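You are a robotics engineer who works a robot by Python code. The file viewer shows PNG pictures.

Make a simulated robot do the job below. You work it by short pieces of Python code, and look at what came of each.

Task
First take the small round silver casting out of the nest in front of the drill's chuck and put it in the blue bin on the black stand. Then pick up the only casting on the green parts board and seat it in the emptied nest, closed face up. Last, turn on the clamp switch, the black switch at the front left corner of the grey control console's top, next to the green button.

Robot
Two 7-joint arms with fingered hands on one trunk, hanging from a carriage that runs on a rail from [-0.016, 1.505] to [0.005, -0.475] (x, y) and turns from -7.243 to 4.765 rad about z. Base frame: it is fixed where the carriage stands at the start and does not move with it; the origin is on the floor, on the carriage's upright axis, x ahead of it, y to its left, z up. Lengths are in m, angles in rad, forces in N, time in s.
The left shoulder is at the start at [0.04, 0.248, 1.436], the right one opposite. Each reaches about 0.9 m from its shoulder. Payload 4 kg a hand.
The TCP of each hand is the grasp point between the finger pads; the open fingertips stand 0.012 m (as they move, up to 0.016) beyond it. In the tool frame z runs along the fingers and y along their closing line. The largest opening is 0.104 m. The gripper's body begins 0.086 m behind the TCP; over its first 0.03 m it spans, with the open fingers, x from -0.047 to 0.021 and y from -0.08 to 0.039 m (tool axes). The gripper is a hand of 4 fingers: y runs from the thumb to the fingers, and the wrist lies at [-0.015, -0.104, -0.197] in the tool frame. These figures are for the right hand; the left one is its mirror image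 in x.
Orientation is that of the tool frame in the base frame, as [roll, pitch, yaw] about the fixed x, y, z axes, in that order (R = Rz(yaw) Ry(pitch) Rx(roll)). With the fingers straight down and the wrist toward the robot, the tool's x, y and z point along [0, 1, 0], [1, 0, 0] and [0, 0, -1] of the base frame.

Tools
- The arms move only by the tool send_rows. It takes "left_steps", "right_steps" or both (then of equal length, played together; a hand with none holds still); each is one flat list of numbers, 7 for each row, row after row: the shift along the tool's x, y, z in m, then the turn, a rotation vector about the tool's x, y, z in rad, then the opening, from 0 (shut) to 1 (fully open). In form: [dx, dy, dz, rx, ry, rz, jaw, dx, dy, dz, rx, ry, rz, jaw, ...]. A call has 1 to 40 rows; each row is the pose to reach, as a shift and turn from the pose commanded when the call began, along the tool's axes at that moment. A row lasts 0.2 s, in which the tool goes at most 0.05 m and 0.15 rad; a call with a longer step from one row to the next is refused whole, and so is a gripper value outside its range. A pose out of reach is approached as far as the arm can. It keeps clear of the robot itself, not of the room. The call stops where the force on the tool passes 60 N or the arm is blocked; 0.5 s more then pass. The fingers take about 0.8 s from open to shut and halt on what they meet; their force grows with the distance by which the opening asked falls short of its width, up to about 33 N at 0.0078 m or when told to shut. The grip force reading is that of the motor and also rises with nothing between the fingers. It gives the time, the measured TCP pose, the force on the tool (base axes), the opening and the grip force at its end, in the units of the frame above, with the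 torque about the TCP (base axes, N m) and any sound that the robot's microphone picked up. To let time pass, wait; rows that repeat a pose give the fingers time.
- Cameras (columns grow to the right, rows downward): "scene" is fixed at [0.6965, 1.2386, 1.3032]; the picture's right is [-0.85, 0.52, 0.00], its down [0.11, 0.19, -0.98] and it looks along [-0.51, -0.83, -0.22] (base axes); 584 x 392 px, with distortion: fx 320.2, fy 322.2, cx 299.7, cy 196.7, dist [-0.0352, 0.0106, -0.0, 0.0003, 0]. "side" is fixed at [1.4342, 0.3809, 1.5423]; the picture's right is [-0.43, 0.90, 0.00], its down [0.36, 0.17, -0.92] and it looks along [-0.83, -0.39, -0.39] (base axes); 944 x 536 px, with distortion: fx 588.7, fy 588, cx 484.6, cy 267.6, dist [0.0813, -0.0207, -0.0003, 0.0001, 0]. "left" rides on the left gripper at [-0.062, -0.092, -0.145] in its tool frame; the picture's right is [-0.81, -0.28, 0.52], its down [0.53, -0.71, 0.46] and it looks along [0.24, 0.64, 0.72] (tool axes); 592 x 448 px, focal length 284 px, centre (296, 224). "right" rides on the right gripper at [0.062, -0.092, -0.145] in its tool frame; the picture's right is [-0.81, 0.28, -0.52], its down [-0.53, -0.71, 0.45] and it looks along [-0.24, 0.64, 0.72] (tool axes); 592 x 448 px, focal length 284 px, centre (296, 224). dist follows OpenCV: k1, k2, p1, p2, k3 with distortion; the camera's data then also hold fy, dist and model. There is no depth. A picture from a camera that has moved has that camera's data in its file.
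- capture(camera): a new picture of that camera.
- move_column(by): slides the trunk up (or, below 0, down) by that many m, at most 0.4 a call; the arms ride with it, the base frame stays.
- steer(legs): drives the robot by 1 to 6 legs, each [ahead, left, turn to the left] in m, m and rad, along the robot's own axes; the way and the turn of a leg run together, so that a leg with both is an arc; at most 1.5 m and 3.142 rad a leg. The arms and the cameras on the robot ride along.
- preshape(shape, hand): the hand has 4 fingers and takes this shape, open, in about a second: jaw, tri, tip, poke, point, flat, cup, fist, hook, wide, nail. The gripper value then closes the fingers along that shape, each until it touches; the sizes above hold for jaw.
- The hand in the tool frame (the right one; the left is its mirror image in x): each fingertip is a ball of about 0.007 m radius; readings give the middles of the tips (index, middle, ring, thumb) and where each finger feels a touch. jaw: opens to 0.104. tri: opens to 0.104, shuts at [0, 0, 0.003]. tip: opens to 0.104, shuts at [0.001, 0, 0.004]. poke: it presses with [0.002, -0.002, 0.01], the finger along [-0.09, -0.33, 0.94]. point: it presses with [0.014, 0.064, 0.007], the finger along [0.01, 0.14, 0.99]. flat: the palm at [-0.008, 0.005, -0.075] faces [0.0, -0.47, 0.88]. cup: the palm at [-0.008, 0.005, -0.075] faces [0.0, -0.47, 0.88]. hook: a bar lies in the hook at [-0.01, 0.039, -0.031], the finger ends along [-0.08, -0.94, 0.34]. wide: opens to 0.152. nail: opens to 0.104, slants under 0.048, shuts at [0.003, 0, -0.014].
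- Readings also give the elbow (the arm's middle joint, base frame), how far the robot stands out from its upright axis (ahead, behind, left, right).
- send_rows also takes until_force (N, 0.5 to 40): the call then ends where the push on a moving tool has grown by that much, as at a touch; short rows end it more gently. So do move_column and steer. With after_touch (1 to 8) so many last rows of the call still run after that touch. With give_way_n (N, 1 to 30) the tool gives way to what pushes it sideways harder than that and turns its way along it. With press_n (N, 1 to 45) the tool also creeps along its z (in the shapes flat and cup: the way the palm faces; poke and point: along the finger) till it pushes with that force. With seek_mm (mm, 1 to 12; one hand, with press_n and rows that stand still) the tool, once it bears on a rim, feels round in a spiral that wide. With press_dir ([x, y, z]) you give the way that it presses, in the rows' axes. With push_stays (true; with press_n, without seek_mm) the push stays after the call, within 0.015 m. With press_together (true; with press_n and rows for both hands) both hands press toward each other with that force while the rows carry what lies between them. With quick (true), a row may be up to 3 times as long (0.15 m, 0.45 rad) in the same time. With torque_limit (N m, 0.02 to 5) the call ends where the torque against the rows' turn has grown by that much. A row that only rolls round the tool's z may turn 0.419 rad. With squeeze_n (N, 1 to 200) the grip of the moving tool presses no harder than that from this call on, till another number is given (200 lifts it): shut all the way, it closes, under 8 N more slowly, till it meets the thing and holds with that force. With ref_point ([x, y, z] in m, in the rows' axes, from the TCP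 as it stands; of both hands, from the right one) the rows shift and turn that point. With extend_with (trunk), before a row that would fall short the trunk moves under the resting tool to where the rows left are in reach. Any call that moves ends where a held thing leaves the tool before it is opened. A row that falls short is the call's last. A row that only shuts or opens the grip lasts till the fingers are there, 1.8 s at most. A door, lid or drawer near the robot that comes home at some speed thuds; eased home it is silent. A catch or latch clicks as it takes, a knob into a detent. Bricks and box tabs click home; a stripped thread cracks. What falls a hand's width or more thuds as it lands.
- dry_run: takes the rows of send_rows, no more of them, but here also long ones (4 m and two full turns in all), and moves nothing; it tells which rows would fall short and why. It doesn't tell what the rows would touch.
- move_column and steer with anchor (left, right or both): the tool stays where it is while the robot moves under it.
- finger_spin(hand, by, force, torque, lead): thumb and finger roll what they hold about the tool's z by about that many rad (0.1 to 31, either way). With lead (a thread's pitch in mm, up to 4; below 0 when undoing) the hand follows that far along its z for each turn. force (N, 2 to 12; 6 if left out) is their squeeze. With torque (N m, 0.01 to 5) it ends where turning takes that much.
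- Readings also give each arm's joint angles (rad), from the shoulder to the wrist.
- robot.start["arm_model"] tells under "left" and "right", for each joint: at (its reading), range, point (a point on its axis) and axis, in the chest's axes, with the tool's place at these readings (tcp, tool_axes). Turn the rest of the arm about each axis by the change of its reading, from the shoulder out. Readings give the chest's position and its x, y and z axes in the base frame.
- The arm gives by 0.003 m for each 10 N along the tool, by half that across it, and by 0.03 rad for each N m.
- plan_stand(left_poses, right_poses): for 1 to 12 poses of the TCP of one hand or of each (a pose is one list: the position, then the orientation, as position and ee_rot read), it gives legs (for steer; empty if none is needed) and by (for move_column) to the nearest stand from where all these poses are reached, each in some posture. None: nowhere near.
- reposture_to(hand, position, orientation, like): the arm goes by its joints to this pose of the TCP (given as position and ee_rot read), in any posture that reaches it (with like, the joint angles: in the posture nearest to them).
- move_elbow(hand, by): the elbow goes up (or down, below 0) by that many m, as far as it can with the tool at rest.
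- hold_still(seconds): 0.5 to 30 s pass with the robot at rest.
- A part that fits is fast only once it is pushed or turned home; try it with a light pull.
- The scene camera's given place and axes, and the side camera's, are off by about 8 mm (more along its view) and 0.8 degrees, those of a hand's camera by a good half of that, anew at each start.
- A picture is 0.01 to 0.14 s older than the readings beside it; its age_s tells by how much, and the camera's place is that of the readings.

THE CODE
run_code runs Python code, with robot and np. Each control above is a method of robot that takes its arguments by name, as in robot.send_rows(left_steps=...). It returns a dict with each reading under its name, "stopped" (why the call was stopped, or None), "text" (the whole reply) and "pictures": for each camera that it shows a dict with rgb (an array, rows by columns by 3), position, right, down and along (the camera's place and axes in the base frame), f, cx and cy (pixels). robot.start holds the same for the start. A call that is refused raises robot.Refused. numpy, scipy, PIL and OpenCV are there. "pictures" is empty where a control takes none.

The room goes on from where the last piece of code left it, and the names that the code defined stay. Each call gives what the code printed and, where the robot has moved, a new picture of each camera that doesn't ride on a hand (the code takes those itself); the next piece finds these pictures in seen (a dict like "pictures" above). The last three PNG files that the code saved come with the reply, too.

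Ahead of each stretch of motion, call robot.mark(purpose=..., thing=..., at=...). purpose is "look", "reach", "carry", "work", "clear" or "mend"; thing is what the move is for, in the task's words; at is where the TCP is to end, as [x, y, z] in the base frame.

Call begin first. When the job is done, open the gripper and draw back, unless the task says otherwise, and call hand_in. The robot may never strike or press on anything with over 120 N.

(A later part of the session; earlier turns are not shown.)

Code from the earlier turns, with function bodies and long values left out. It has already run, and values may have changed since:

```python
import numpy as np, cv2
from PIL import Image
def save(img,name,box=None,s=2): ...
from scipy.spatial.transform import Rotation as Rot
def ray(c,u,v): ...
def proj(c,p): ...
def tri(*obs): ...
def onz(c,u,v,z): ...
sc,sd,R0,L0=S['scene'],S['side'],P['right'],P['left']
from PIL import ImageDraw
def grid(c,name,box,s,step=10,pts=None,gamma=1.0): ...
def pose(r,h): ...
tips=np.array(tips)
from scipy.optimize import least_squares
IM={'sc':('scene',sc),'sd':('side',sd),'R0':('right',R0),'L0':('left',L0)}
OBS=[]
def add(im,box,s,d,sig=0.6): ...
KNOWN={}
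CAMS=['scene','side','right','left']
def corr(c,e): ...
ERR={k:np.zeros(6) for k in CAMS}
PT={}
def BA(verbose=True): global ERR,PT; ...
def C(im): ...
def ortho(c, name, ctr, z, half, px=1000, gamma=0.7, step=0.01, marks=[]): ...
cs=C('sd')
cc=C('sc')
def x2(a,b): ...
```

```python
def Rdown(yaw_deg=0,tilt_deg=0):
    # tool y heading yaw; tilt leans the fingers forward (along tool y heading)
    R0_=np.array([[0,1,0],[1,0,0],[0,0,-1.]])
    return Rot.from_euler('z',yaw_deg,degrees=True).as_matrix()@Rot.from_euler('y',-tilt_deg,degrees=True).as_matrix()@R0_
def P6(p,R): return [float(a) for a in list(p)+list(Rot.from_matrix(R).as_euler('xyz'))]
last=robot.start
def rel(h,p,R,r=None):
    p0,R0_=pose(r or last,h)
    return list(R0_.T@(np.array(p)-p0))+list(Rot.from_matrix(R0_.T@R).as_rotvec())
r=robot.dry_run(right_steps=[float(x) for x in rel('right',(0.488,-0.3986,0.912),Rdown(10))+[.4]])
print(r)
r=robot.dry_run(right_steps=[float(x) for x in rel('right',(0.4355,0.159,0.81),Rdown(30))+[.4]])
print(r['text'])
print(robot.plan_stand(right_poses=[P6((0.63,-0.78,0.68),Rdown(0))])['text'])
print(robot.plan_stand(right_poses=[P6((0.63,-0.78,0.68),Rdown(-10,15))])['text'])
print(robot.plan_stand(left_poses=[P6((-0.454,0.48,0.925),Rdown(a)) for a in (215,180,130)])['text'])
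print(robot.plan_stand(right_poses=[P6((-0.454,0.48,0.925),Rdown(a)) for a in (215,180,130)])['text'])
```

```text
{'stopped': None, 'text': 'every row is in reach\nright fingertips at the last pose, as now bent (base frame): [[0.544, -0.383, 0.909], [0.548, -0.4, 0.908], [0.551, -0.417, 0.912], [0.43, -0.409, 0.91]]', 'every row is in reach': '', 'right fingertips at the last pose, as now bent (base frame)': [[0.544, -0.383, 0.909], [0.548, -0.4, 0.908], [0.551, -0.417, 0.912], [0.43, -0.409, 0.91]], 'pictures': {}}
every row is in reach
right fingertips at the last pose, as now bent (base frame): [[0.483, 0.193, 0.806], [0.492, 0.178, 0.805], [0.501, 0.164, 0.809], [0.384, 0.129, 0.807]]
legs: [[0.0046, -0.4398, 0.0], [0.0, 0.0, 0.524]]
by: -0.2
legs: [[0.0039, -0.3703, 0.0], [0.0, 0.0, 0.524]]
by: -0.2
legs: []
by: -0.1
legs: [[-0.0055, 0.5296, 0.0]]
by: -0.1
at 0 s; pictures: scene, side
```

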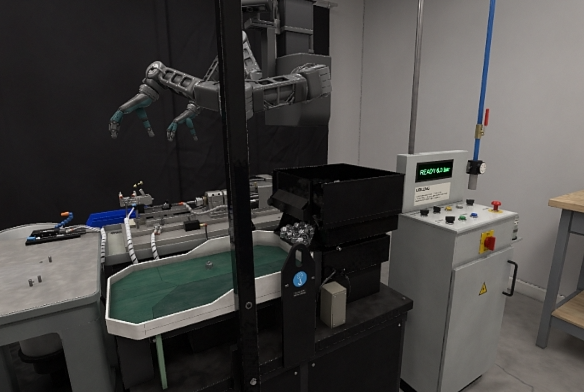

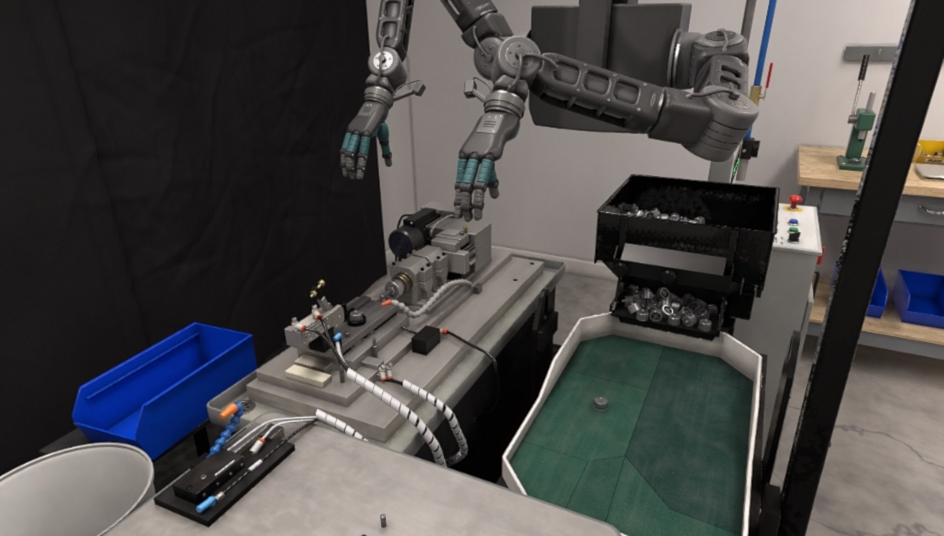

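```python
def ony(c,u,v,y):
    o,d=ray(c,u,v);return (o+d*(y-o[1])/d[1]).round(4)
def onx(c,u,v,x):
    o,d=ray(c,u,v);return (o+d*(x-o[0])/d[0]).round(4)
def sideview(c,name,ctr,y,half,px=1000,gamma=.6):
    t=(np.arange(px)+.5)/px*2*half-half
    X,Z=np.meshgrid(ctr[0]-t,ctr[1]-t)
    uv=proj(c,np.stack([X.ravel(),np.full(X.size,y),Z.ravel()],1)).reshape(px,px,2).astype(np.float32)
    im=cv2.remap(np.asarray(c['rgb']),uv[...,0],uv[...,1],cv2.INTER_CUBIC)
    im=Image.fromarray((255*(im/255.)**gamma).astype(np.uint8));d=ImageDraw.Draw(im);k=px/2/half;step=.01
    for i in range(int(np.ceil((ctr[1]-half)/step)),int((ctr[1]+half)//step)+1):
        Yp=px/2-(i*step-ctr[1])*k;d.line([(0,Yp),(10,Yp)],fill=(255,255,0));d.text((12,Yp-5),'z%.2f'%(i*step),fill=(255,255,0))
    for i in range(int(np.ceil((ctr[0]-half)/step)),int((ctr[0]+half)//step)+1):
        Xp=px/2-(i*step-ctr[0])*k;d.line([(Xp,0),(Xp,10)],fill=(255,255,0));d.text((Xp-12,12),'%.2f'%(i*step),fill=(255,255,0))
    im.save(name)
def avg(cam,n=8):
    ps=[robot.capture(camera=cam)['pictures'][cam] for i in range(n)]
    c=dict(ps[-1]);c['rgb']=np.mean([p['rgb'] for p in ps],0).round().astype(np.uint8);return c
sdA=corr(avg('side'),ERR['side']);scA=corr(avg('scene'),ERR['scene'])
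sideview(sdA,'a.png',(0.53,0.95),-0.385,0.11)
sideview(scA,'b.png',(0.53,0.95),-0.392,0.11)
grid(sdA,'c.png',(300,270,400,345),12,gamma=.5)
```

```text
at 0 s; pictures: a.png, b.png, c.png
```

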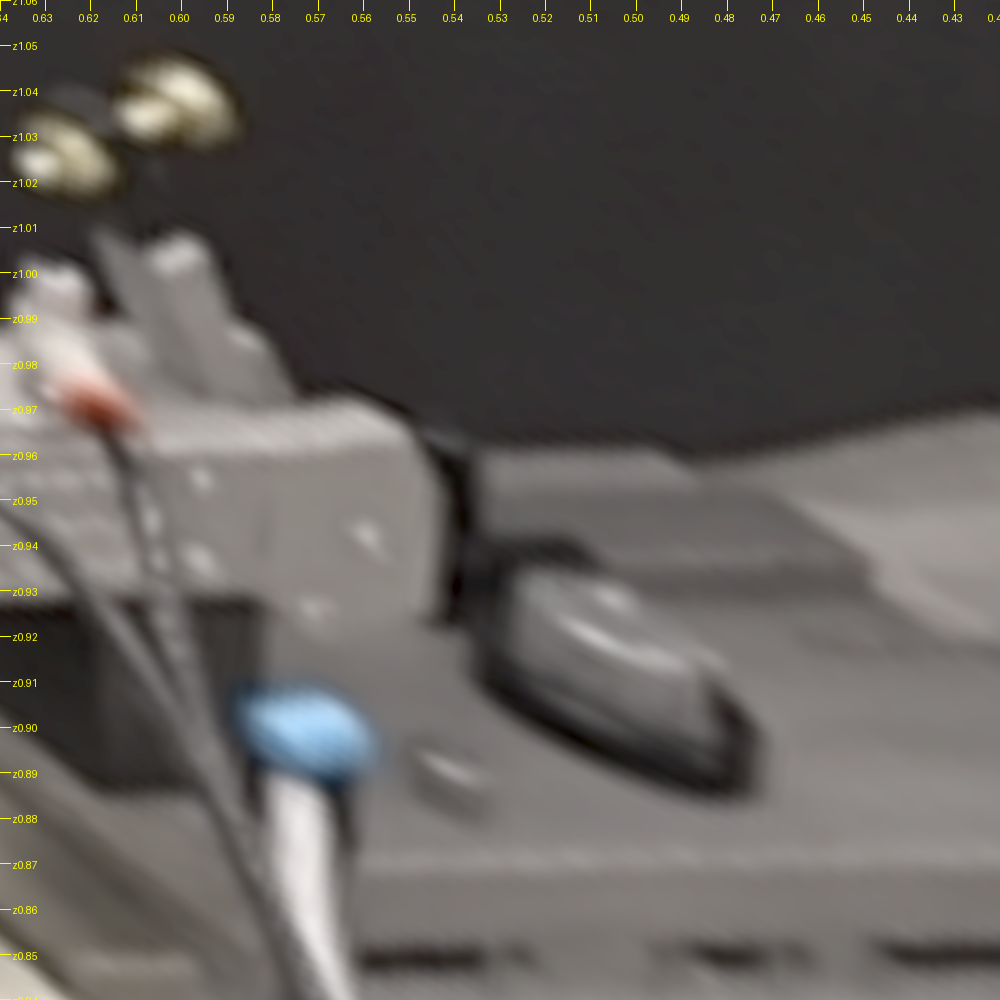

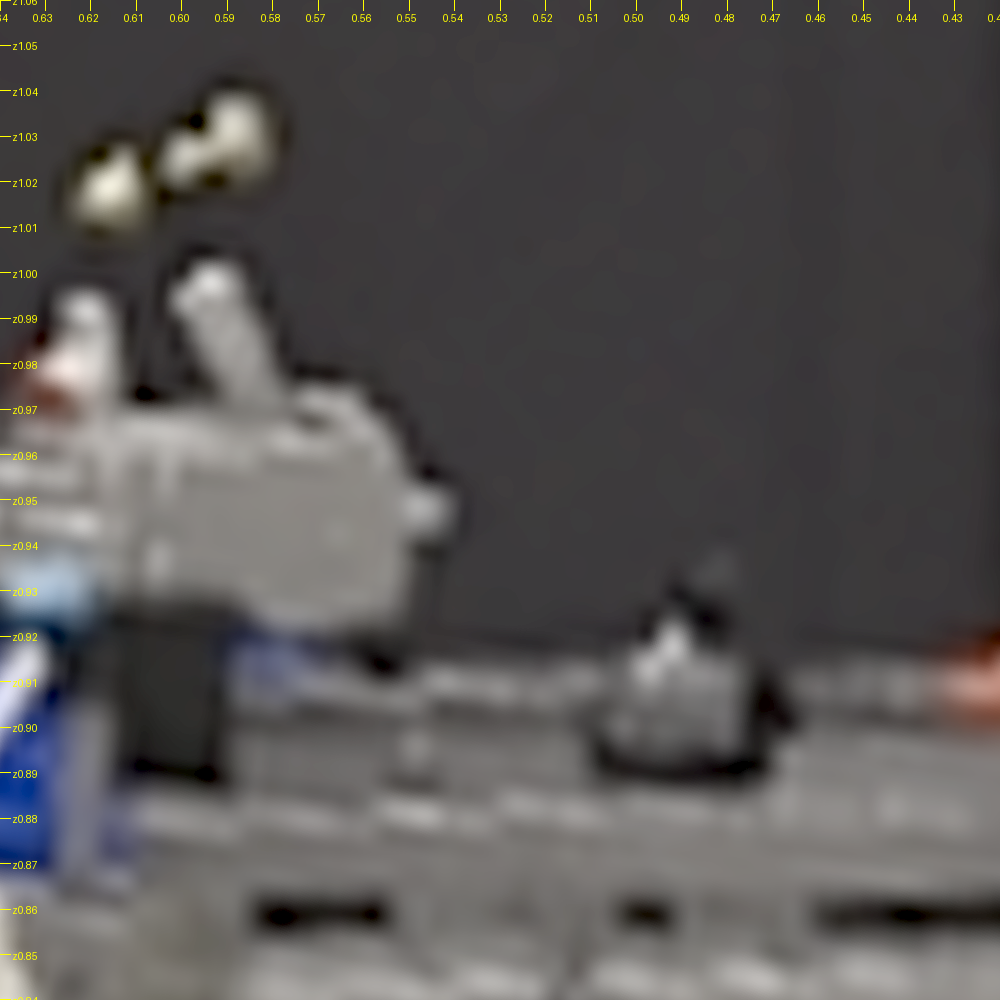

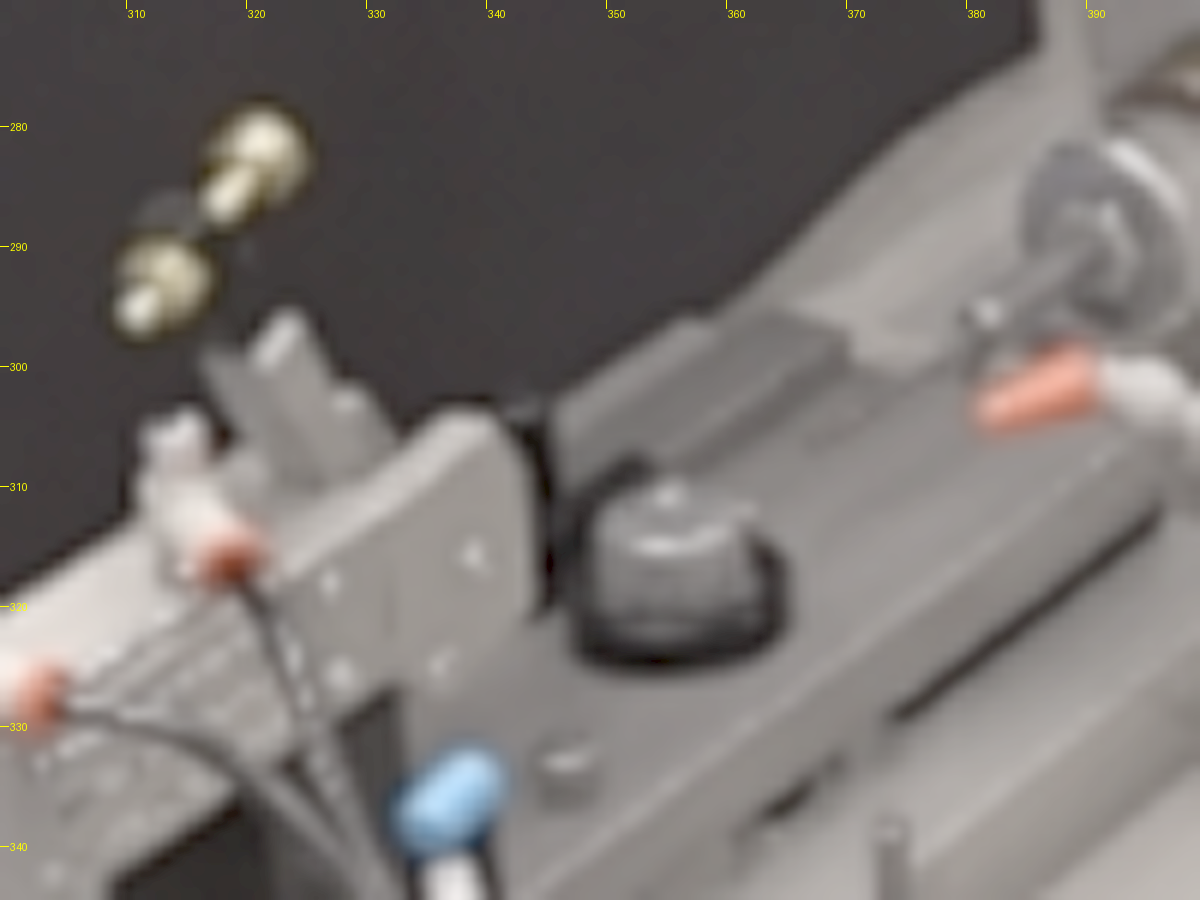

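```python
from scipy.spatial.transform import Slerp
from scipy.interpolate import PchipInterpolator
def show(r,hs=('right',)):
    print('stopped:',r['stopped'],'t',r.get('clock'))
    for h in hs:
        print(h,r[h+'_position'],r[h+'_ee_rot'],'F',r[h+'_wrist_force'],'M',r[h+'_moment'],'gap',r[h+'_finger_gap'],'grip',r[h+'_grasp_force'])
        print(' tips',r[h+'_fingertips'],'\n q',r[h+'_joint angles'],'elbow',r[h+'_elbow'])
    std={'stopped','text','clock','pictures','chest axes'}
    print({k:v for k,v in r.items() if k not in std and not any(k==h+'_'+s for h in('left','right') for s in('position','ee_rot','wrist_force','moment','finger_gap','grasp_force','fingertips','joint angles','elbow','shape'))})
JAW={'left':1.,'right':1.}
def path(h,wps,vmax=0.04,wmax=0.12,n=None,r=None,j0=None):
    """wps: list of (p,R,jaw); a smooth, eased path through them as rows"""
    p0,R0_=pose(r or last,h)
    ps=np.array([p0]+[w[0] for w in wps],float);Rs=Rot.from_matrix([R0_]+[w[1] for w in wps]);js=np.array([JAW[h] if j0 is None else j0]+[w[2] for w in wps])
    seg=np.maximum(np.maximum(np.linalg.norm(np.diff(ps,axis=0),axis=1)/vmax,(Rs[:-1].inv()*Rs[1:]).magnitude()/wmax),1e-3)
    s=np.r_[0,np.cumsum(seg)]
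    fp=PchipInterpolator(s,ps);fr=Slerp(s,Rs)
    N=n or max(2,int(np.ceil(s[-1]))+2)
    while True:
        w=np.minimum(np.minimum(np.arange(1,N+1),np.arange(N,0,-1))/2.5,1.0);t=np.clip(np.cumsum(w)/w.sum()*s[-1],0,s[-1])
        P_=fp(t);R_=fr(t);J=np.interp(t,s,js)
        dp=np.linalg.norm(np.diff(np.vstack([p0,P_]),axis=0),axis=1).max();RR=fr(np.r_[0,t]);dr=(RR[:-1].inv()*RR[1:]).magnitude().max()
        if (dp<0.048 and dr<0.145) or n: break
        N+=1
    rows=[]
    for p,R,j in zip(P_,R_.as_matrix(),J):
        rows+=list(R0_.T@(p-p0))+list(Rot.from_matrix(R0_.T@R).as_rotvec())+[j]
    return [float(x) for x in rows]
def go(h,wps,vmax=0.04,wmax=0.12,n=None,**kw):
    global last
    rows=path(h,wps,vmax,wmax,n)
    r=robot.send_rows(**{h+'_steps':rows},**kw);last=r;JAW[h]=wps[-1][2]
    show(r,(h,));return r
def cap(cam,key,n=4):
    c=avg(cam,n);IM[key]=(cam,c);return C(key)
NEST=np.array([0.488,-0.3986,0.912])
robot.mark(purpose='reach',thing='casting in the nest',at=[0.488,-0.3986,0.912])
last=robot.preshape(shape='tip',hand='right');show(last)
go('right',[((0.45,-0.3986,1.09),Rdown(6),0.6),((0.484,-0.3986,0.985),Rdown(10),0.42)])
c=cap('right','R1')
grid(c,'a.png',(0,0,592,448),2,step=50,gamma=.8,pts=proj(c,[PT['nub']]))
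s1=cap('side','sd1');s2=cap('scene','sc1')
p,R=pose(last,'right');tp=np.array([p+R@np.array(t) for t in last['right_fingertips']])
grid(s1,'b.png',(290,200,430,345),8,gamma=.6,pts=proj(s1,tp))
grid(s2,'c.png',(110,130,220,220),11,gamma=.6,pts=proj(s2,tp))
```

```text
stopped: None t 0.9
right [0.3819, -0.3982, 1.223] [-3.14, -0.001, 1.571] F [-0.2, -0.7, 0.9] M [0.0, 0.0, -0.03] gap 0.103 grip 0.1
 tips [[0.001, 0.0577, 0.0027], [-0.0095, -0.0036, -0.0419], [-0.0252, -0.0063, -0.0499], [-0.0007, -0.0594, 0.0017]] 
 q [0.03, 2.541, -0.564, 2.447, 0.555, -0.157, 1.798] elbow [0.0556, -0.4443, 1.6987]
{'trunk travel left (down, up)': [-0.558, 0.205], 'robot x, y, heading': [0.003, 0.0033, -0.004], 'stands out': [0.697, 0.094, 0.369, 0.523], 'chest position': [-0.0007, 0.0005, 1.4365]}
stopped: None t 3.2
right [0.4862, -0.3966, 0.9831] [3.139, -0.001, 1.746] F [-0.4, -0.4, -0.5] M [0.01, -0.03, 0.0] gap 0.0414 grip 0.1
 tips [[-0.0005, 0.0239, 0.0031], [-0.0084, -0.0043, -0.0482], [-0.0251, -0.0072, -0.0561], [-0.0002, -0.0282, 0.0026]] 
 q [-1.162, 2.159, 0.206, 1.81, -0.161, -0.283, 2.159] elbow [0.2215, -0.5146, 1.4825]
{"right joints allow a turn about the tool's z of": [0.698, 0.0], 'trunk travel left (down, up)': [-0.558, 0.205], 'robot x, y, heading': [0.003, 0.0033, -0.004], 'stands out': [0.697, 0.094, 0.369, 0.593], 'chest position': [-0.0008, 0.0005, 1.4368]}
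at 3 s; pictures: scene, side, a.png, b.png, c.png
```

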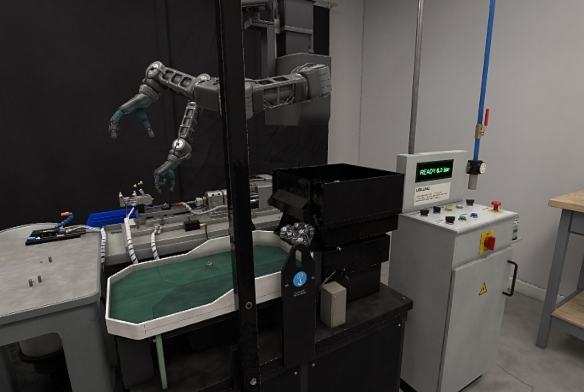

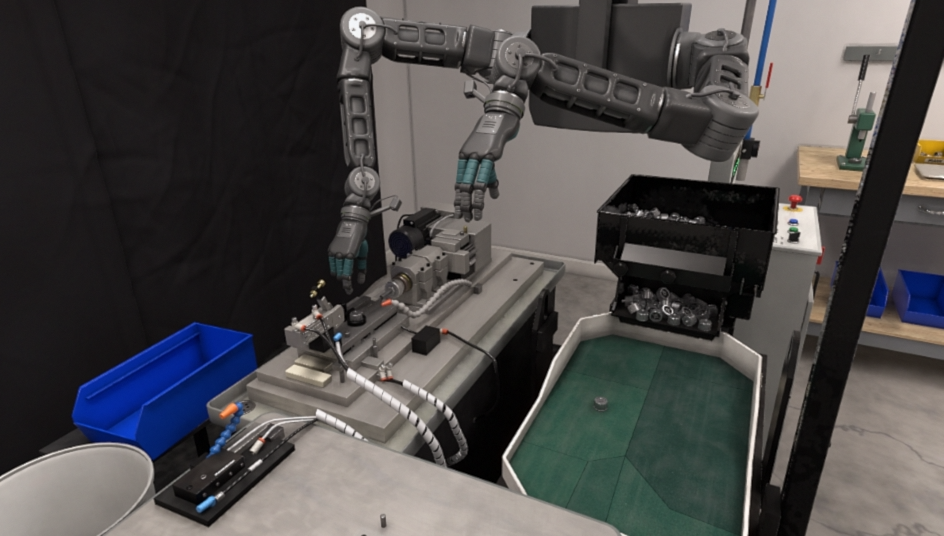

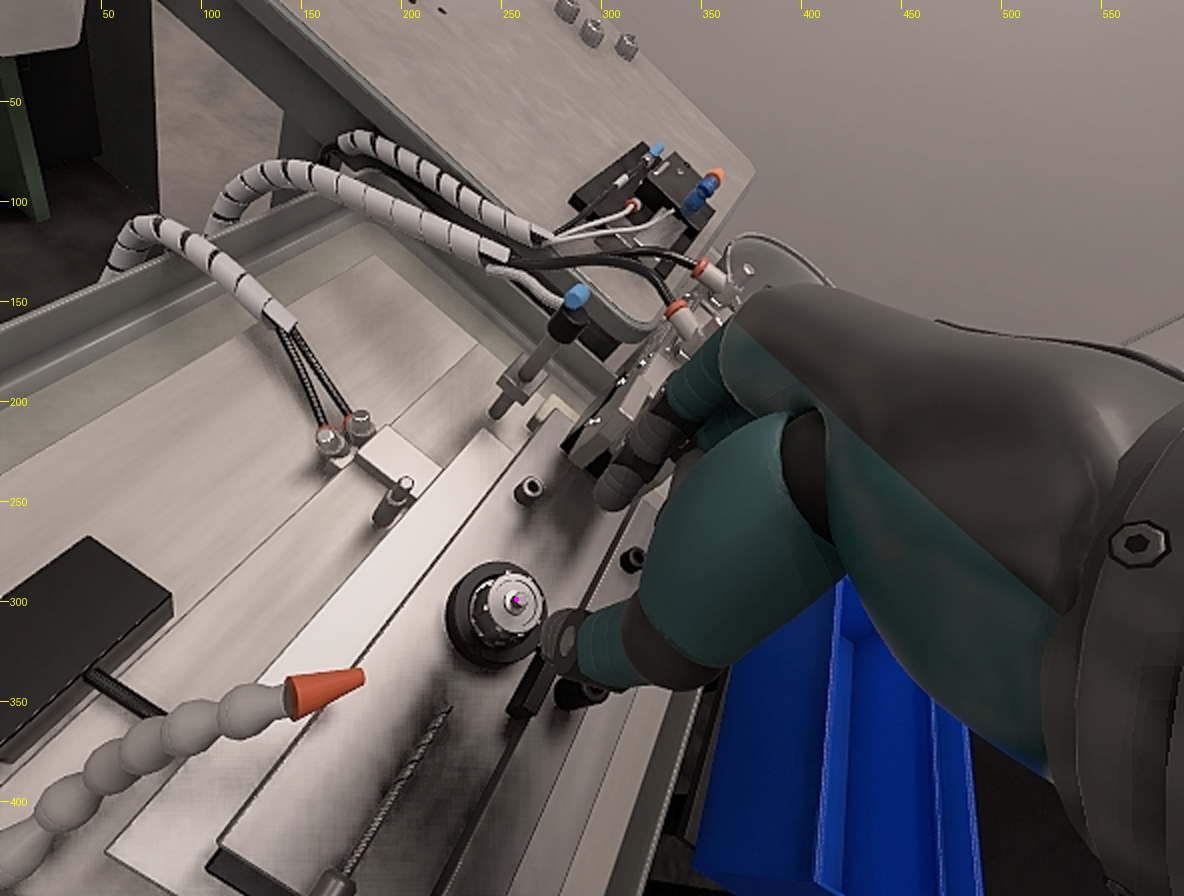

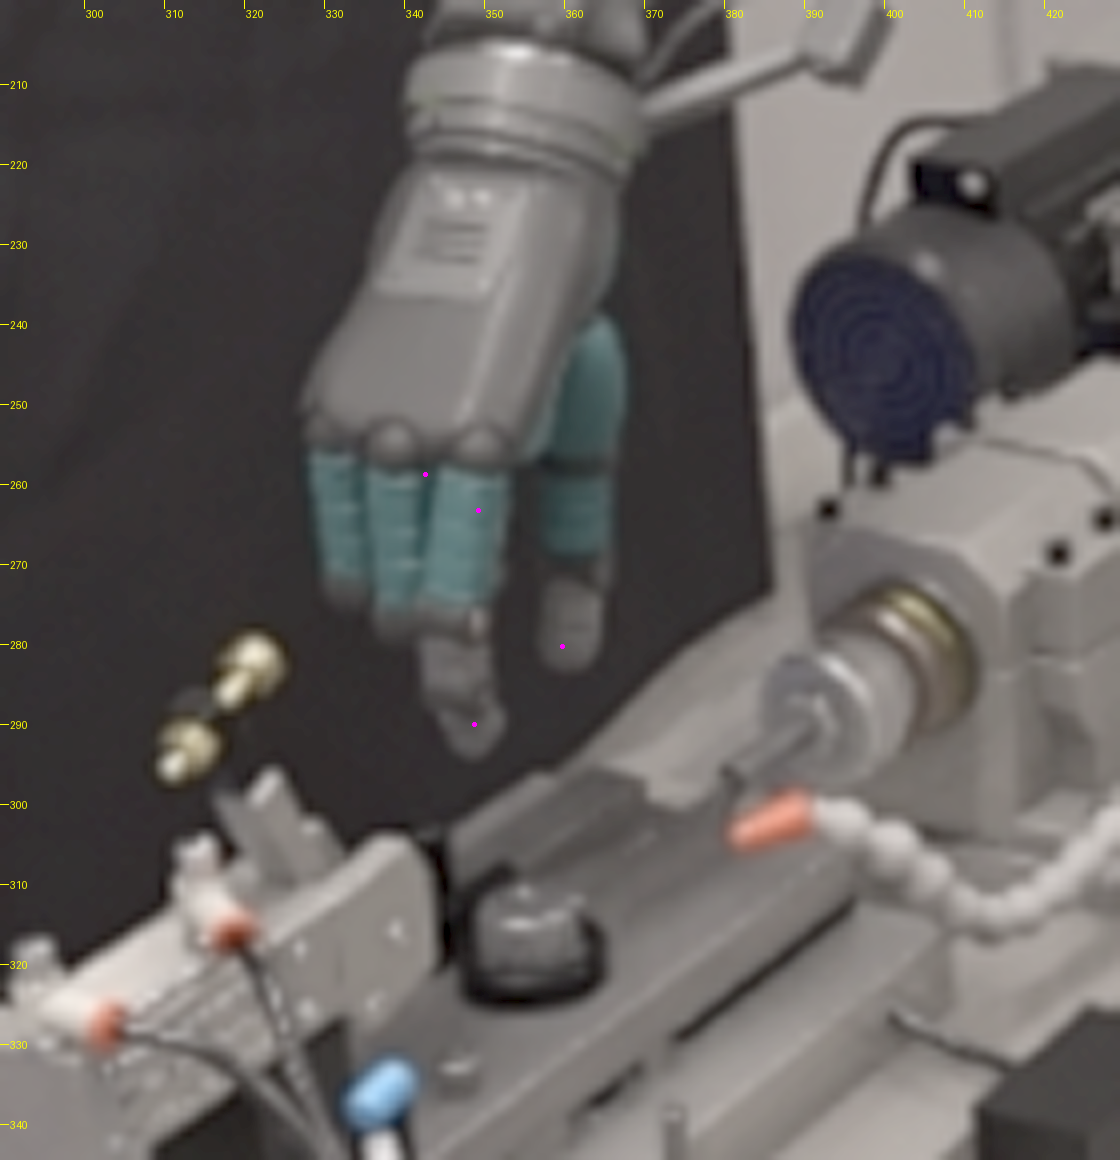

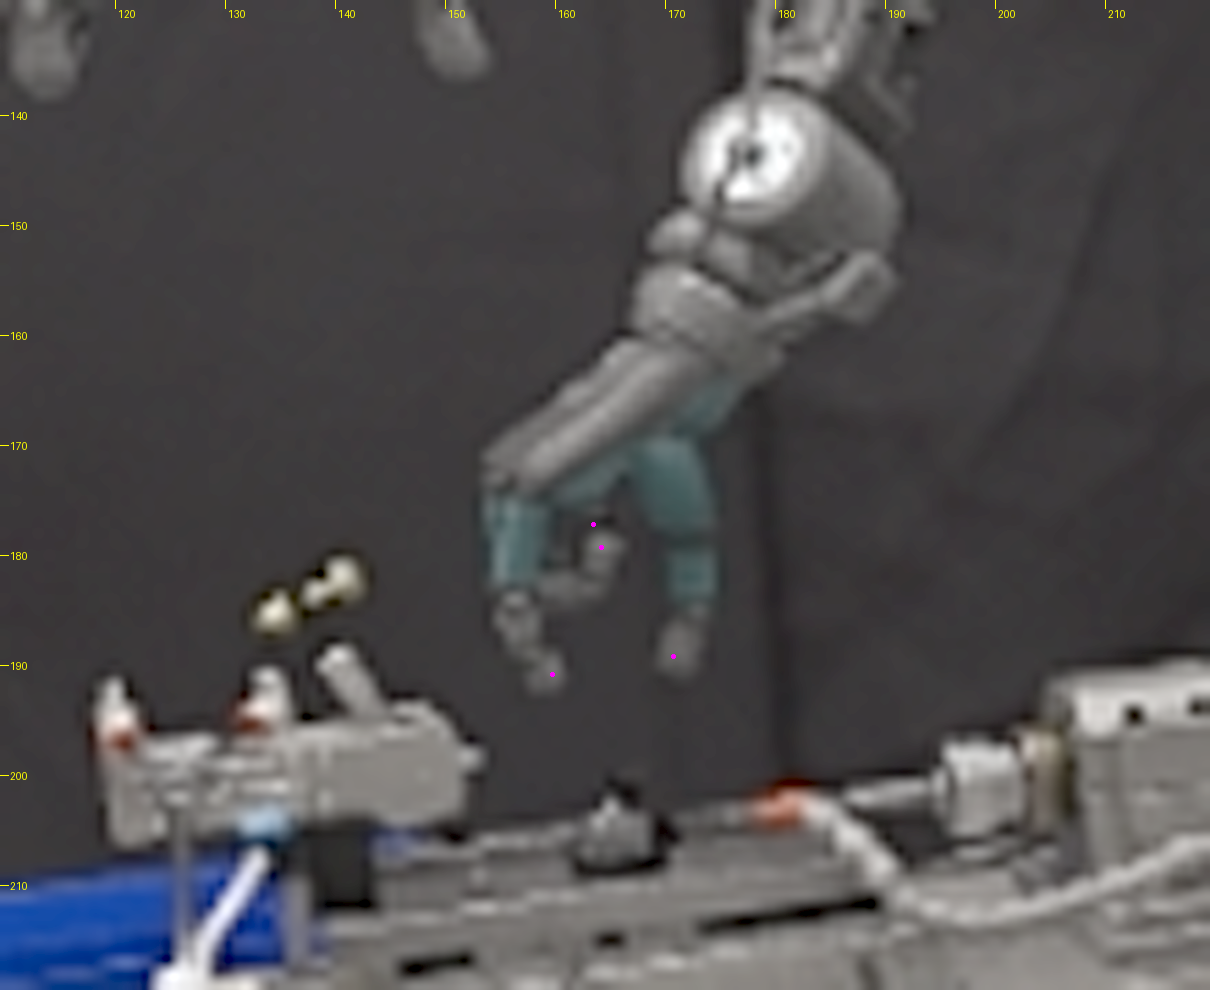

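```python
c=C('R1')
grid(c,'a.png',(205,230,335,370),8,gamma=.7,pts=proj(c,np.vstack([tp[[0,3]],PT['nub']])))
grid(c,'b.png',(0,0,400,448),3,step=20,gamma=.7,pts=proj(c,np.array([PT[k] for k in ['bluef','red1','red2','noz','bpp','bpm','pl1','pl2','bcap','onoz','bk1','bk2','c1','c2','c3']])))
ortho(c,'c.png',(0.4877,-0.3986),0.914,0.05,marks=[(0.4877,-0.3986,.0125)],step=.005)
```

```text
at 3 s; pictures: a.png, b.png, c.png
```

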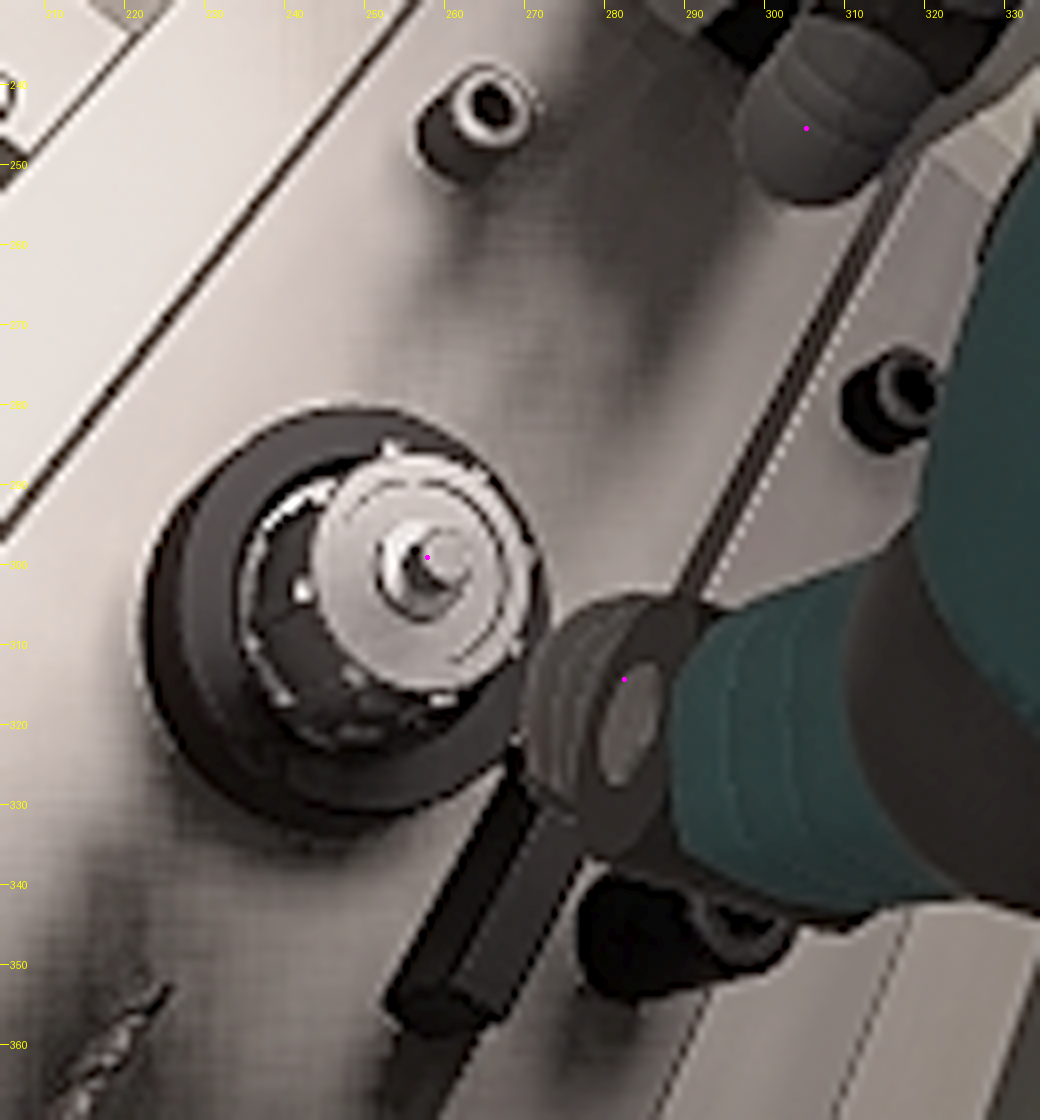

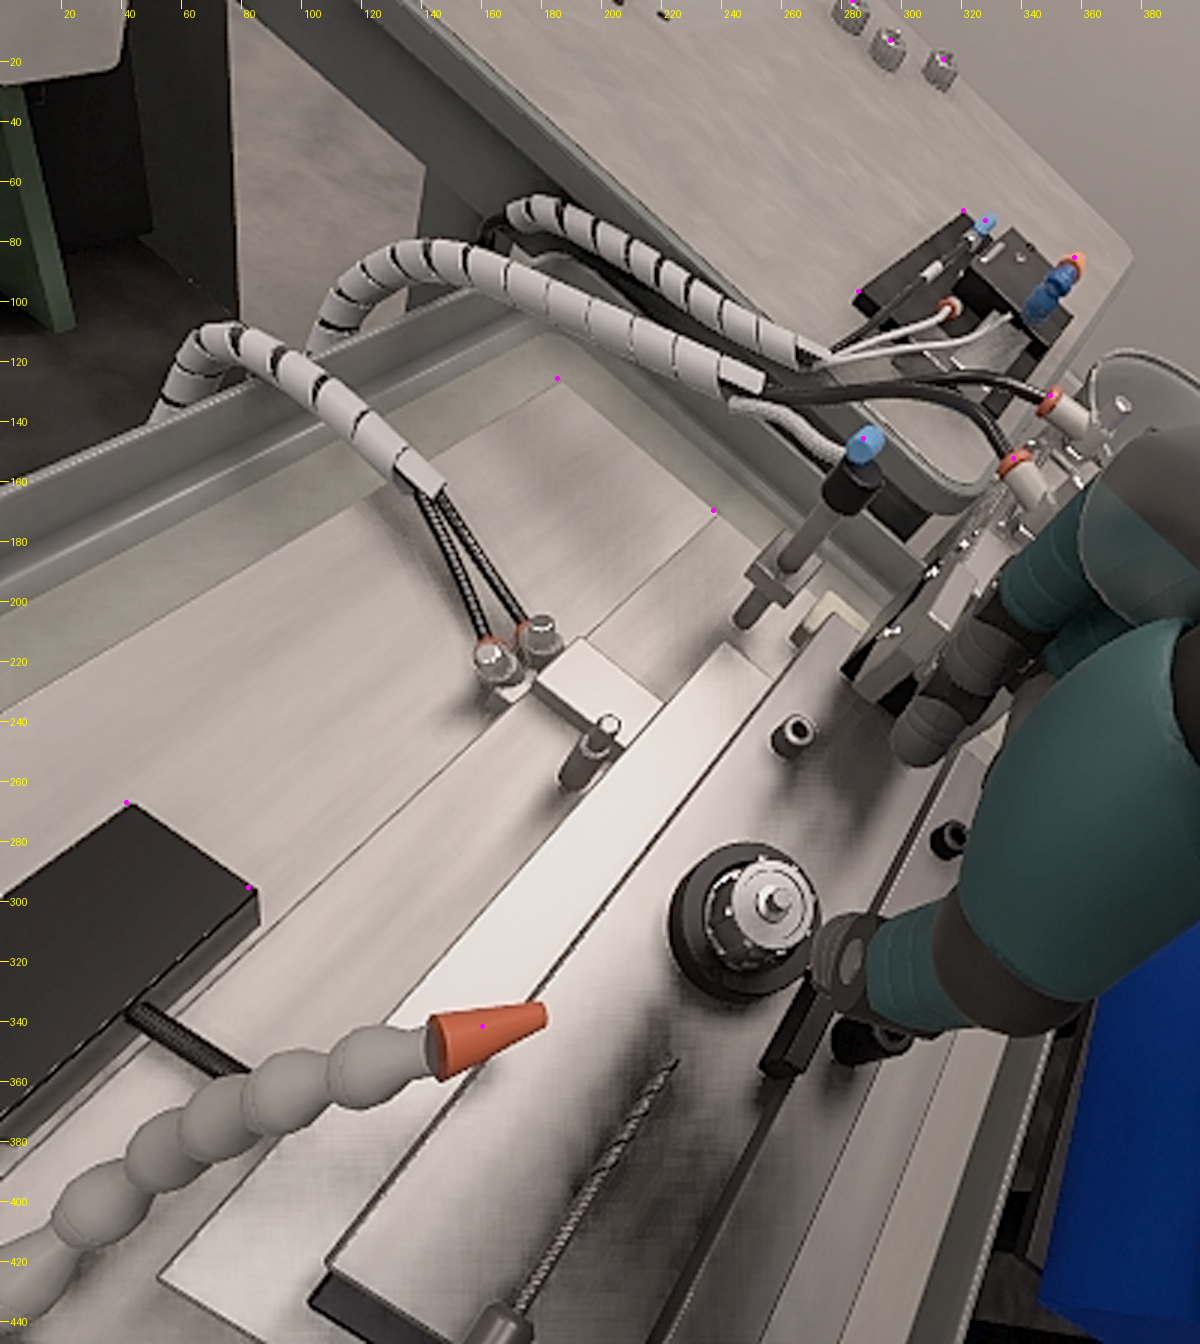

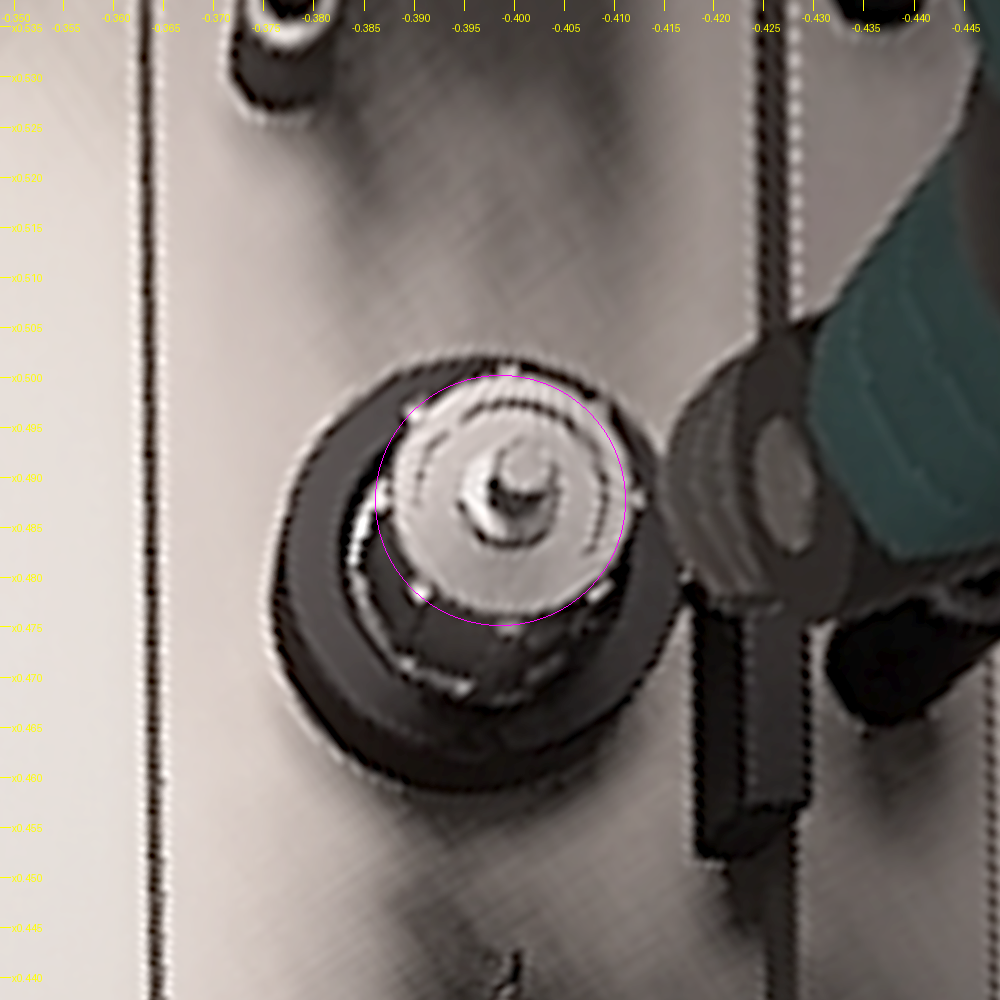

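```python
add('R1',(0,0),3,dict(bluef=(865,444),red1=(1050,401),red2=(1015,464),noz=(487,1033),bpp=(133,804),bpm=(258,890),pl1=(562,383),pl2=(718,516),bcap=(986,223),onoz=(1073,264),bk1=(968,213),c1=(942,62),c2=(890,42)),.7)
add('R1',(205,230),8,dict(nub=(446,558),scr1=(492,106),scr2=(912,393),dtip=(172,986),ctop=(424,573)),.5)
add('R0',(170,220),10,dict(scr1=(516,300),scr2=(829,448),dtip=(360,862),ctop=(490,615)),.6)
add('R1',(0,0),3,dict(post=(610,724)));add('R0',(170,220),10,dict(post=(168,342)));add('sd',(300,270),12,dict(post=(888,826),scr1=(566,750),ctop=(672,520)),.7)
KNOWN['Ri1']=tp[0];KNOWN['Rt1']=tp[3]
add('R1',(205,230),8,dict(Ri1=(812,135)),1.5)
add('sd1',(290,200),8,dict(Ri1=(472,728),Rt1=(571,640)),.6);add('sc1',(110,130),11,dict(Ri1=(546,672),Rt1=(679,654)),.6)
BA()
for k in ['nub','ctop','dtip','scr1','nub2','sw']: print(k,PT[k].round(4))
c=C('R1')
for z in (0.912,0.914,0.916): print(z,onz(c,205+424/8-.5,230+573/8-.5,z))
ortho(c,'a.png',PT['ctop'],0.8985,0.035,marks=[(*PT['ctop'][:2],.014),(*PT['ctop'][:2],.021)],step=.005,gamma=.5)
print(robot.dry_run(right_steps=path('right',[((0.488,-0.399,0.911),Rdown(10),0.42)],vmax=0.015))['text'])
```

```text
scene [ 0.0025  0.0052  0.0091 -0.0092 -0.0166  0.0029]
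side [ 0.0032  0.0013 -0.0003 -0.0061 -0.0061  0.0061]
right [-0.0032 -0.0008 -0.0004 -0.0096  0.0074  0.0007]
left [ 0.0017 -0.002   0.0056  0.0004  0.0084 -0.0034]
rms 0.5170462176071373 [('R0', 'drain', array([-2.7,  0.3]))]
nub [ 0.4884 -0.4     0.9177]
ctop [ 0.4887 -0.4002  0.9118]
dtip [ 0.4397 -0.3983  0.9219]
scr1 [ 0.5496 -0.3792  0.8985]
nub2 [0.4362 0.1589 0.8154]
sw [-0.4533  0.4825  0.9209]
0.912 [ 0.4886 -0.4003  0.912 ]
0.914 [ 0.4876 -0.3998  0.914 ]
0.916 [ 0.4866 -0.3994  0.916 ]
right hand would fall short: row 2, 3, 4, 5, 6, 7 (row 2: joint 1 at its end (1 is at the shoulder); short by 0.007 m and 0.0 rad; another posture of the arm reaches the last pose; with extend_with the robot looks for a place from which the rows are in reach)
right fingertips at the last pose, as now bent (base frame): [[0.509, -0.397, 0.91], [0.483, -0.411, 0.961], [0.483, -0.427, 0.969], [0.458, -0.406, 0.91]]
at 3 s; pictures: scene, side, a.png
```

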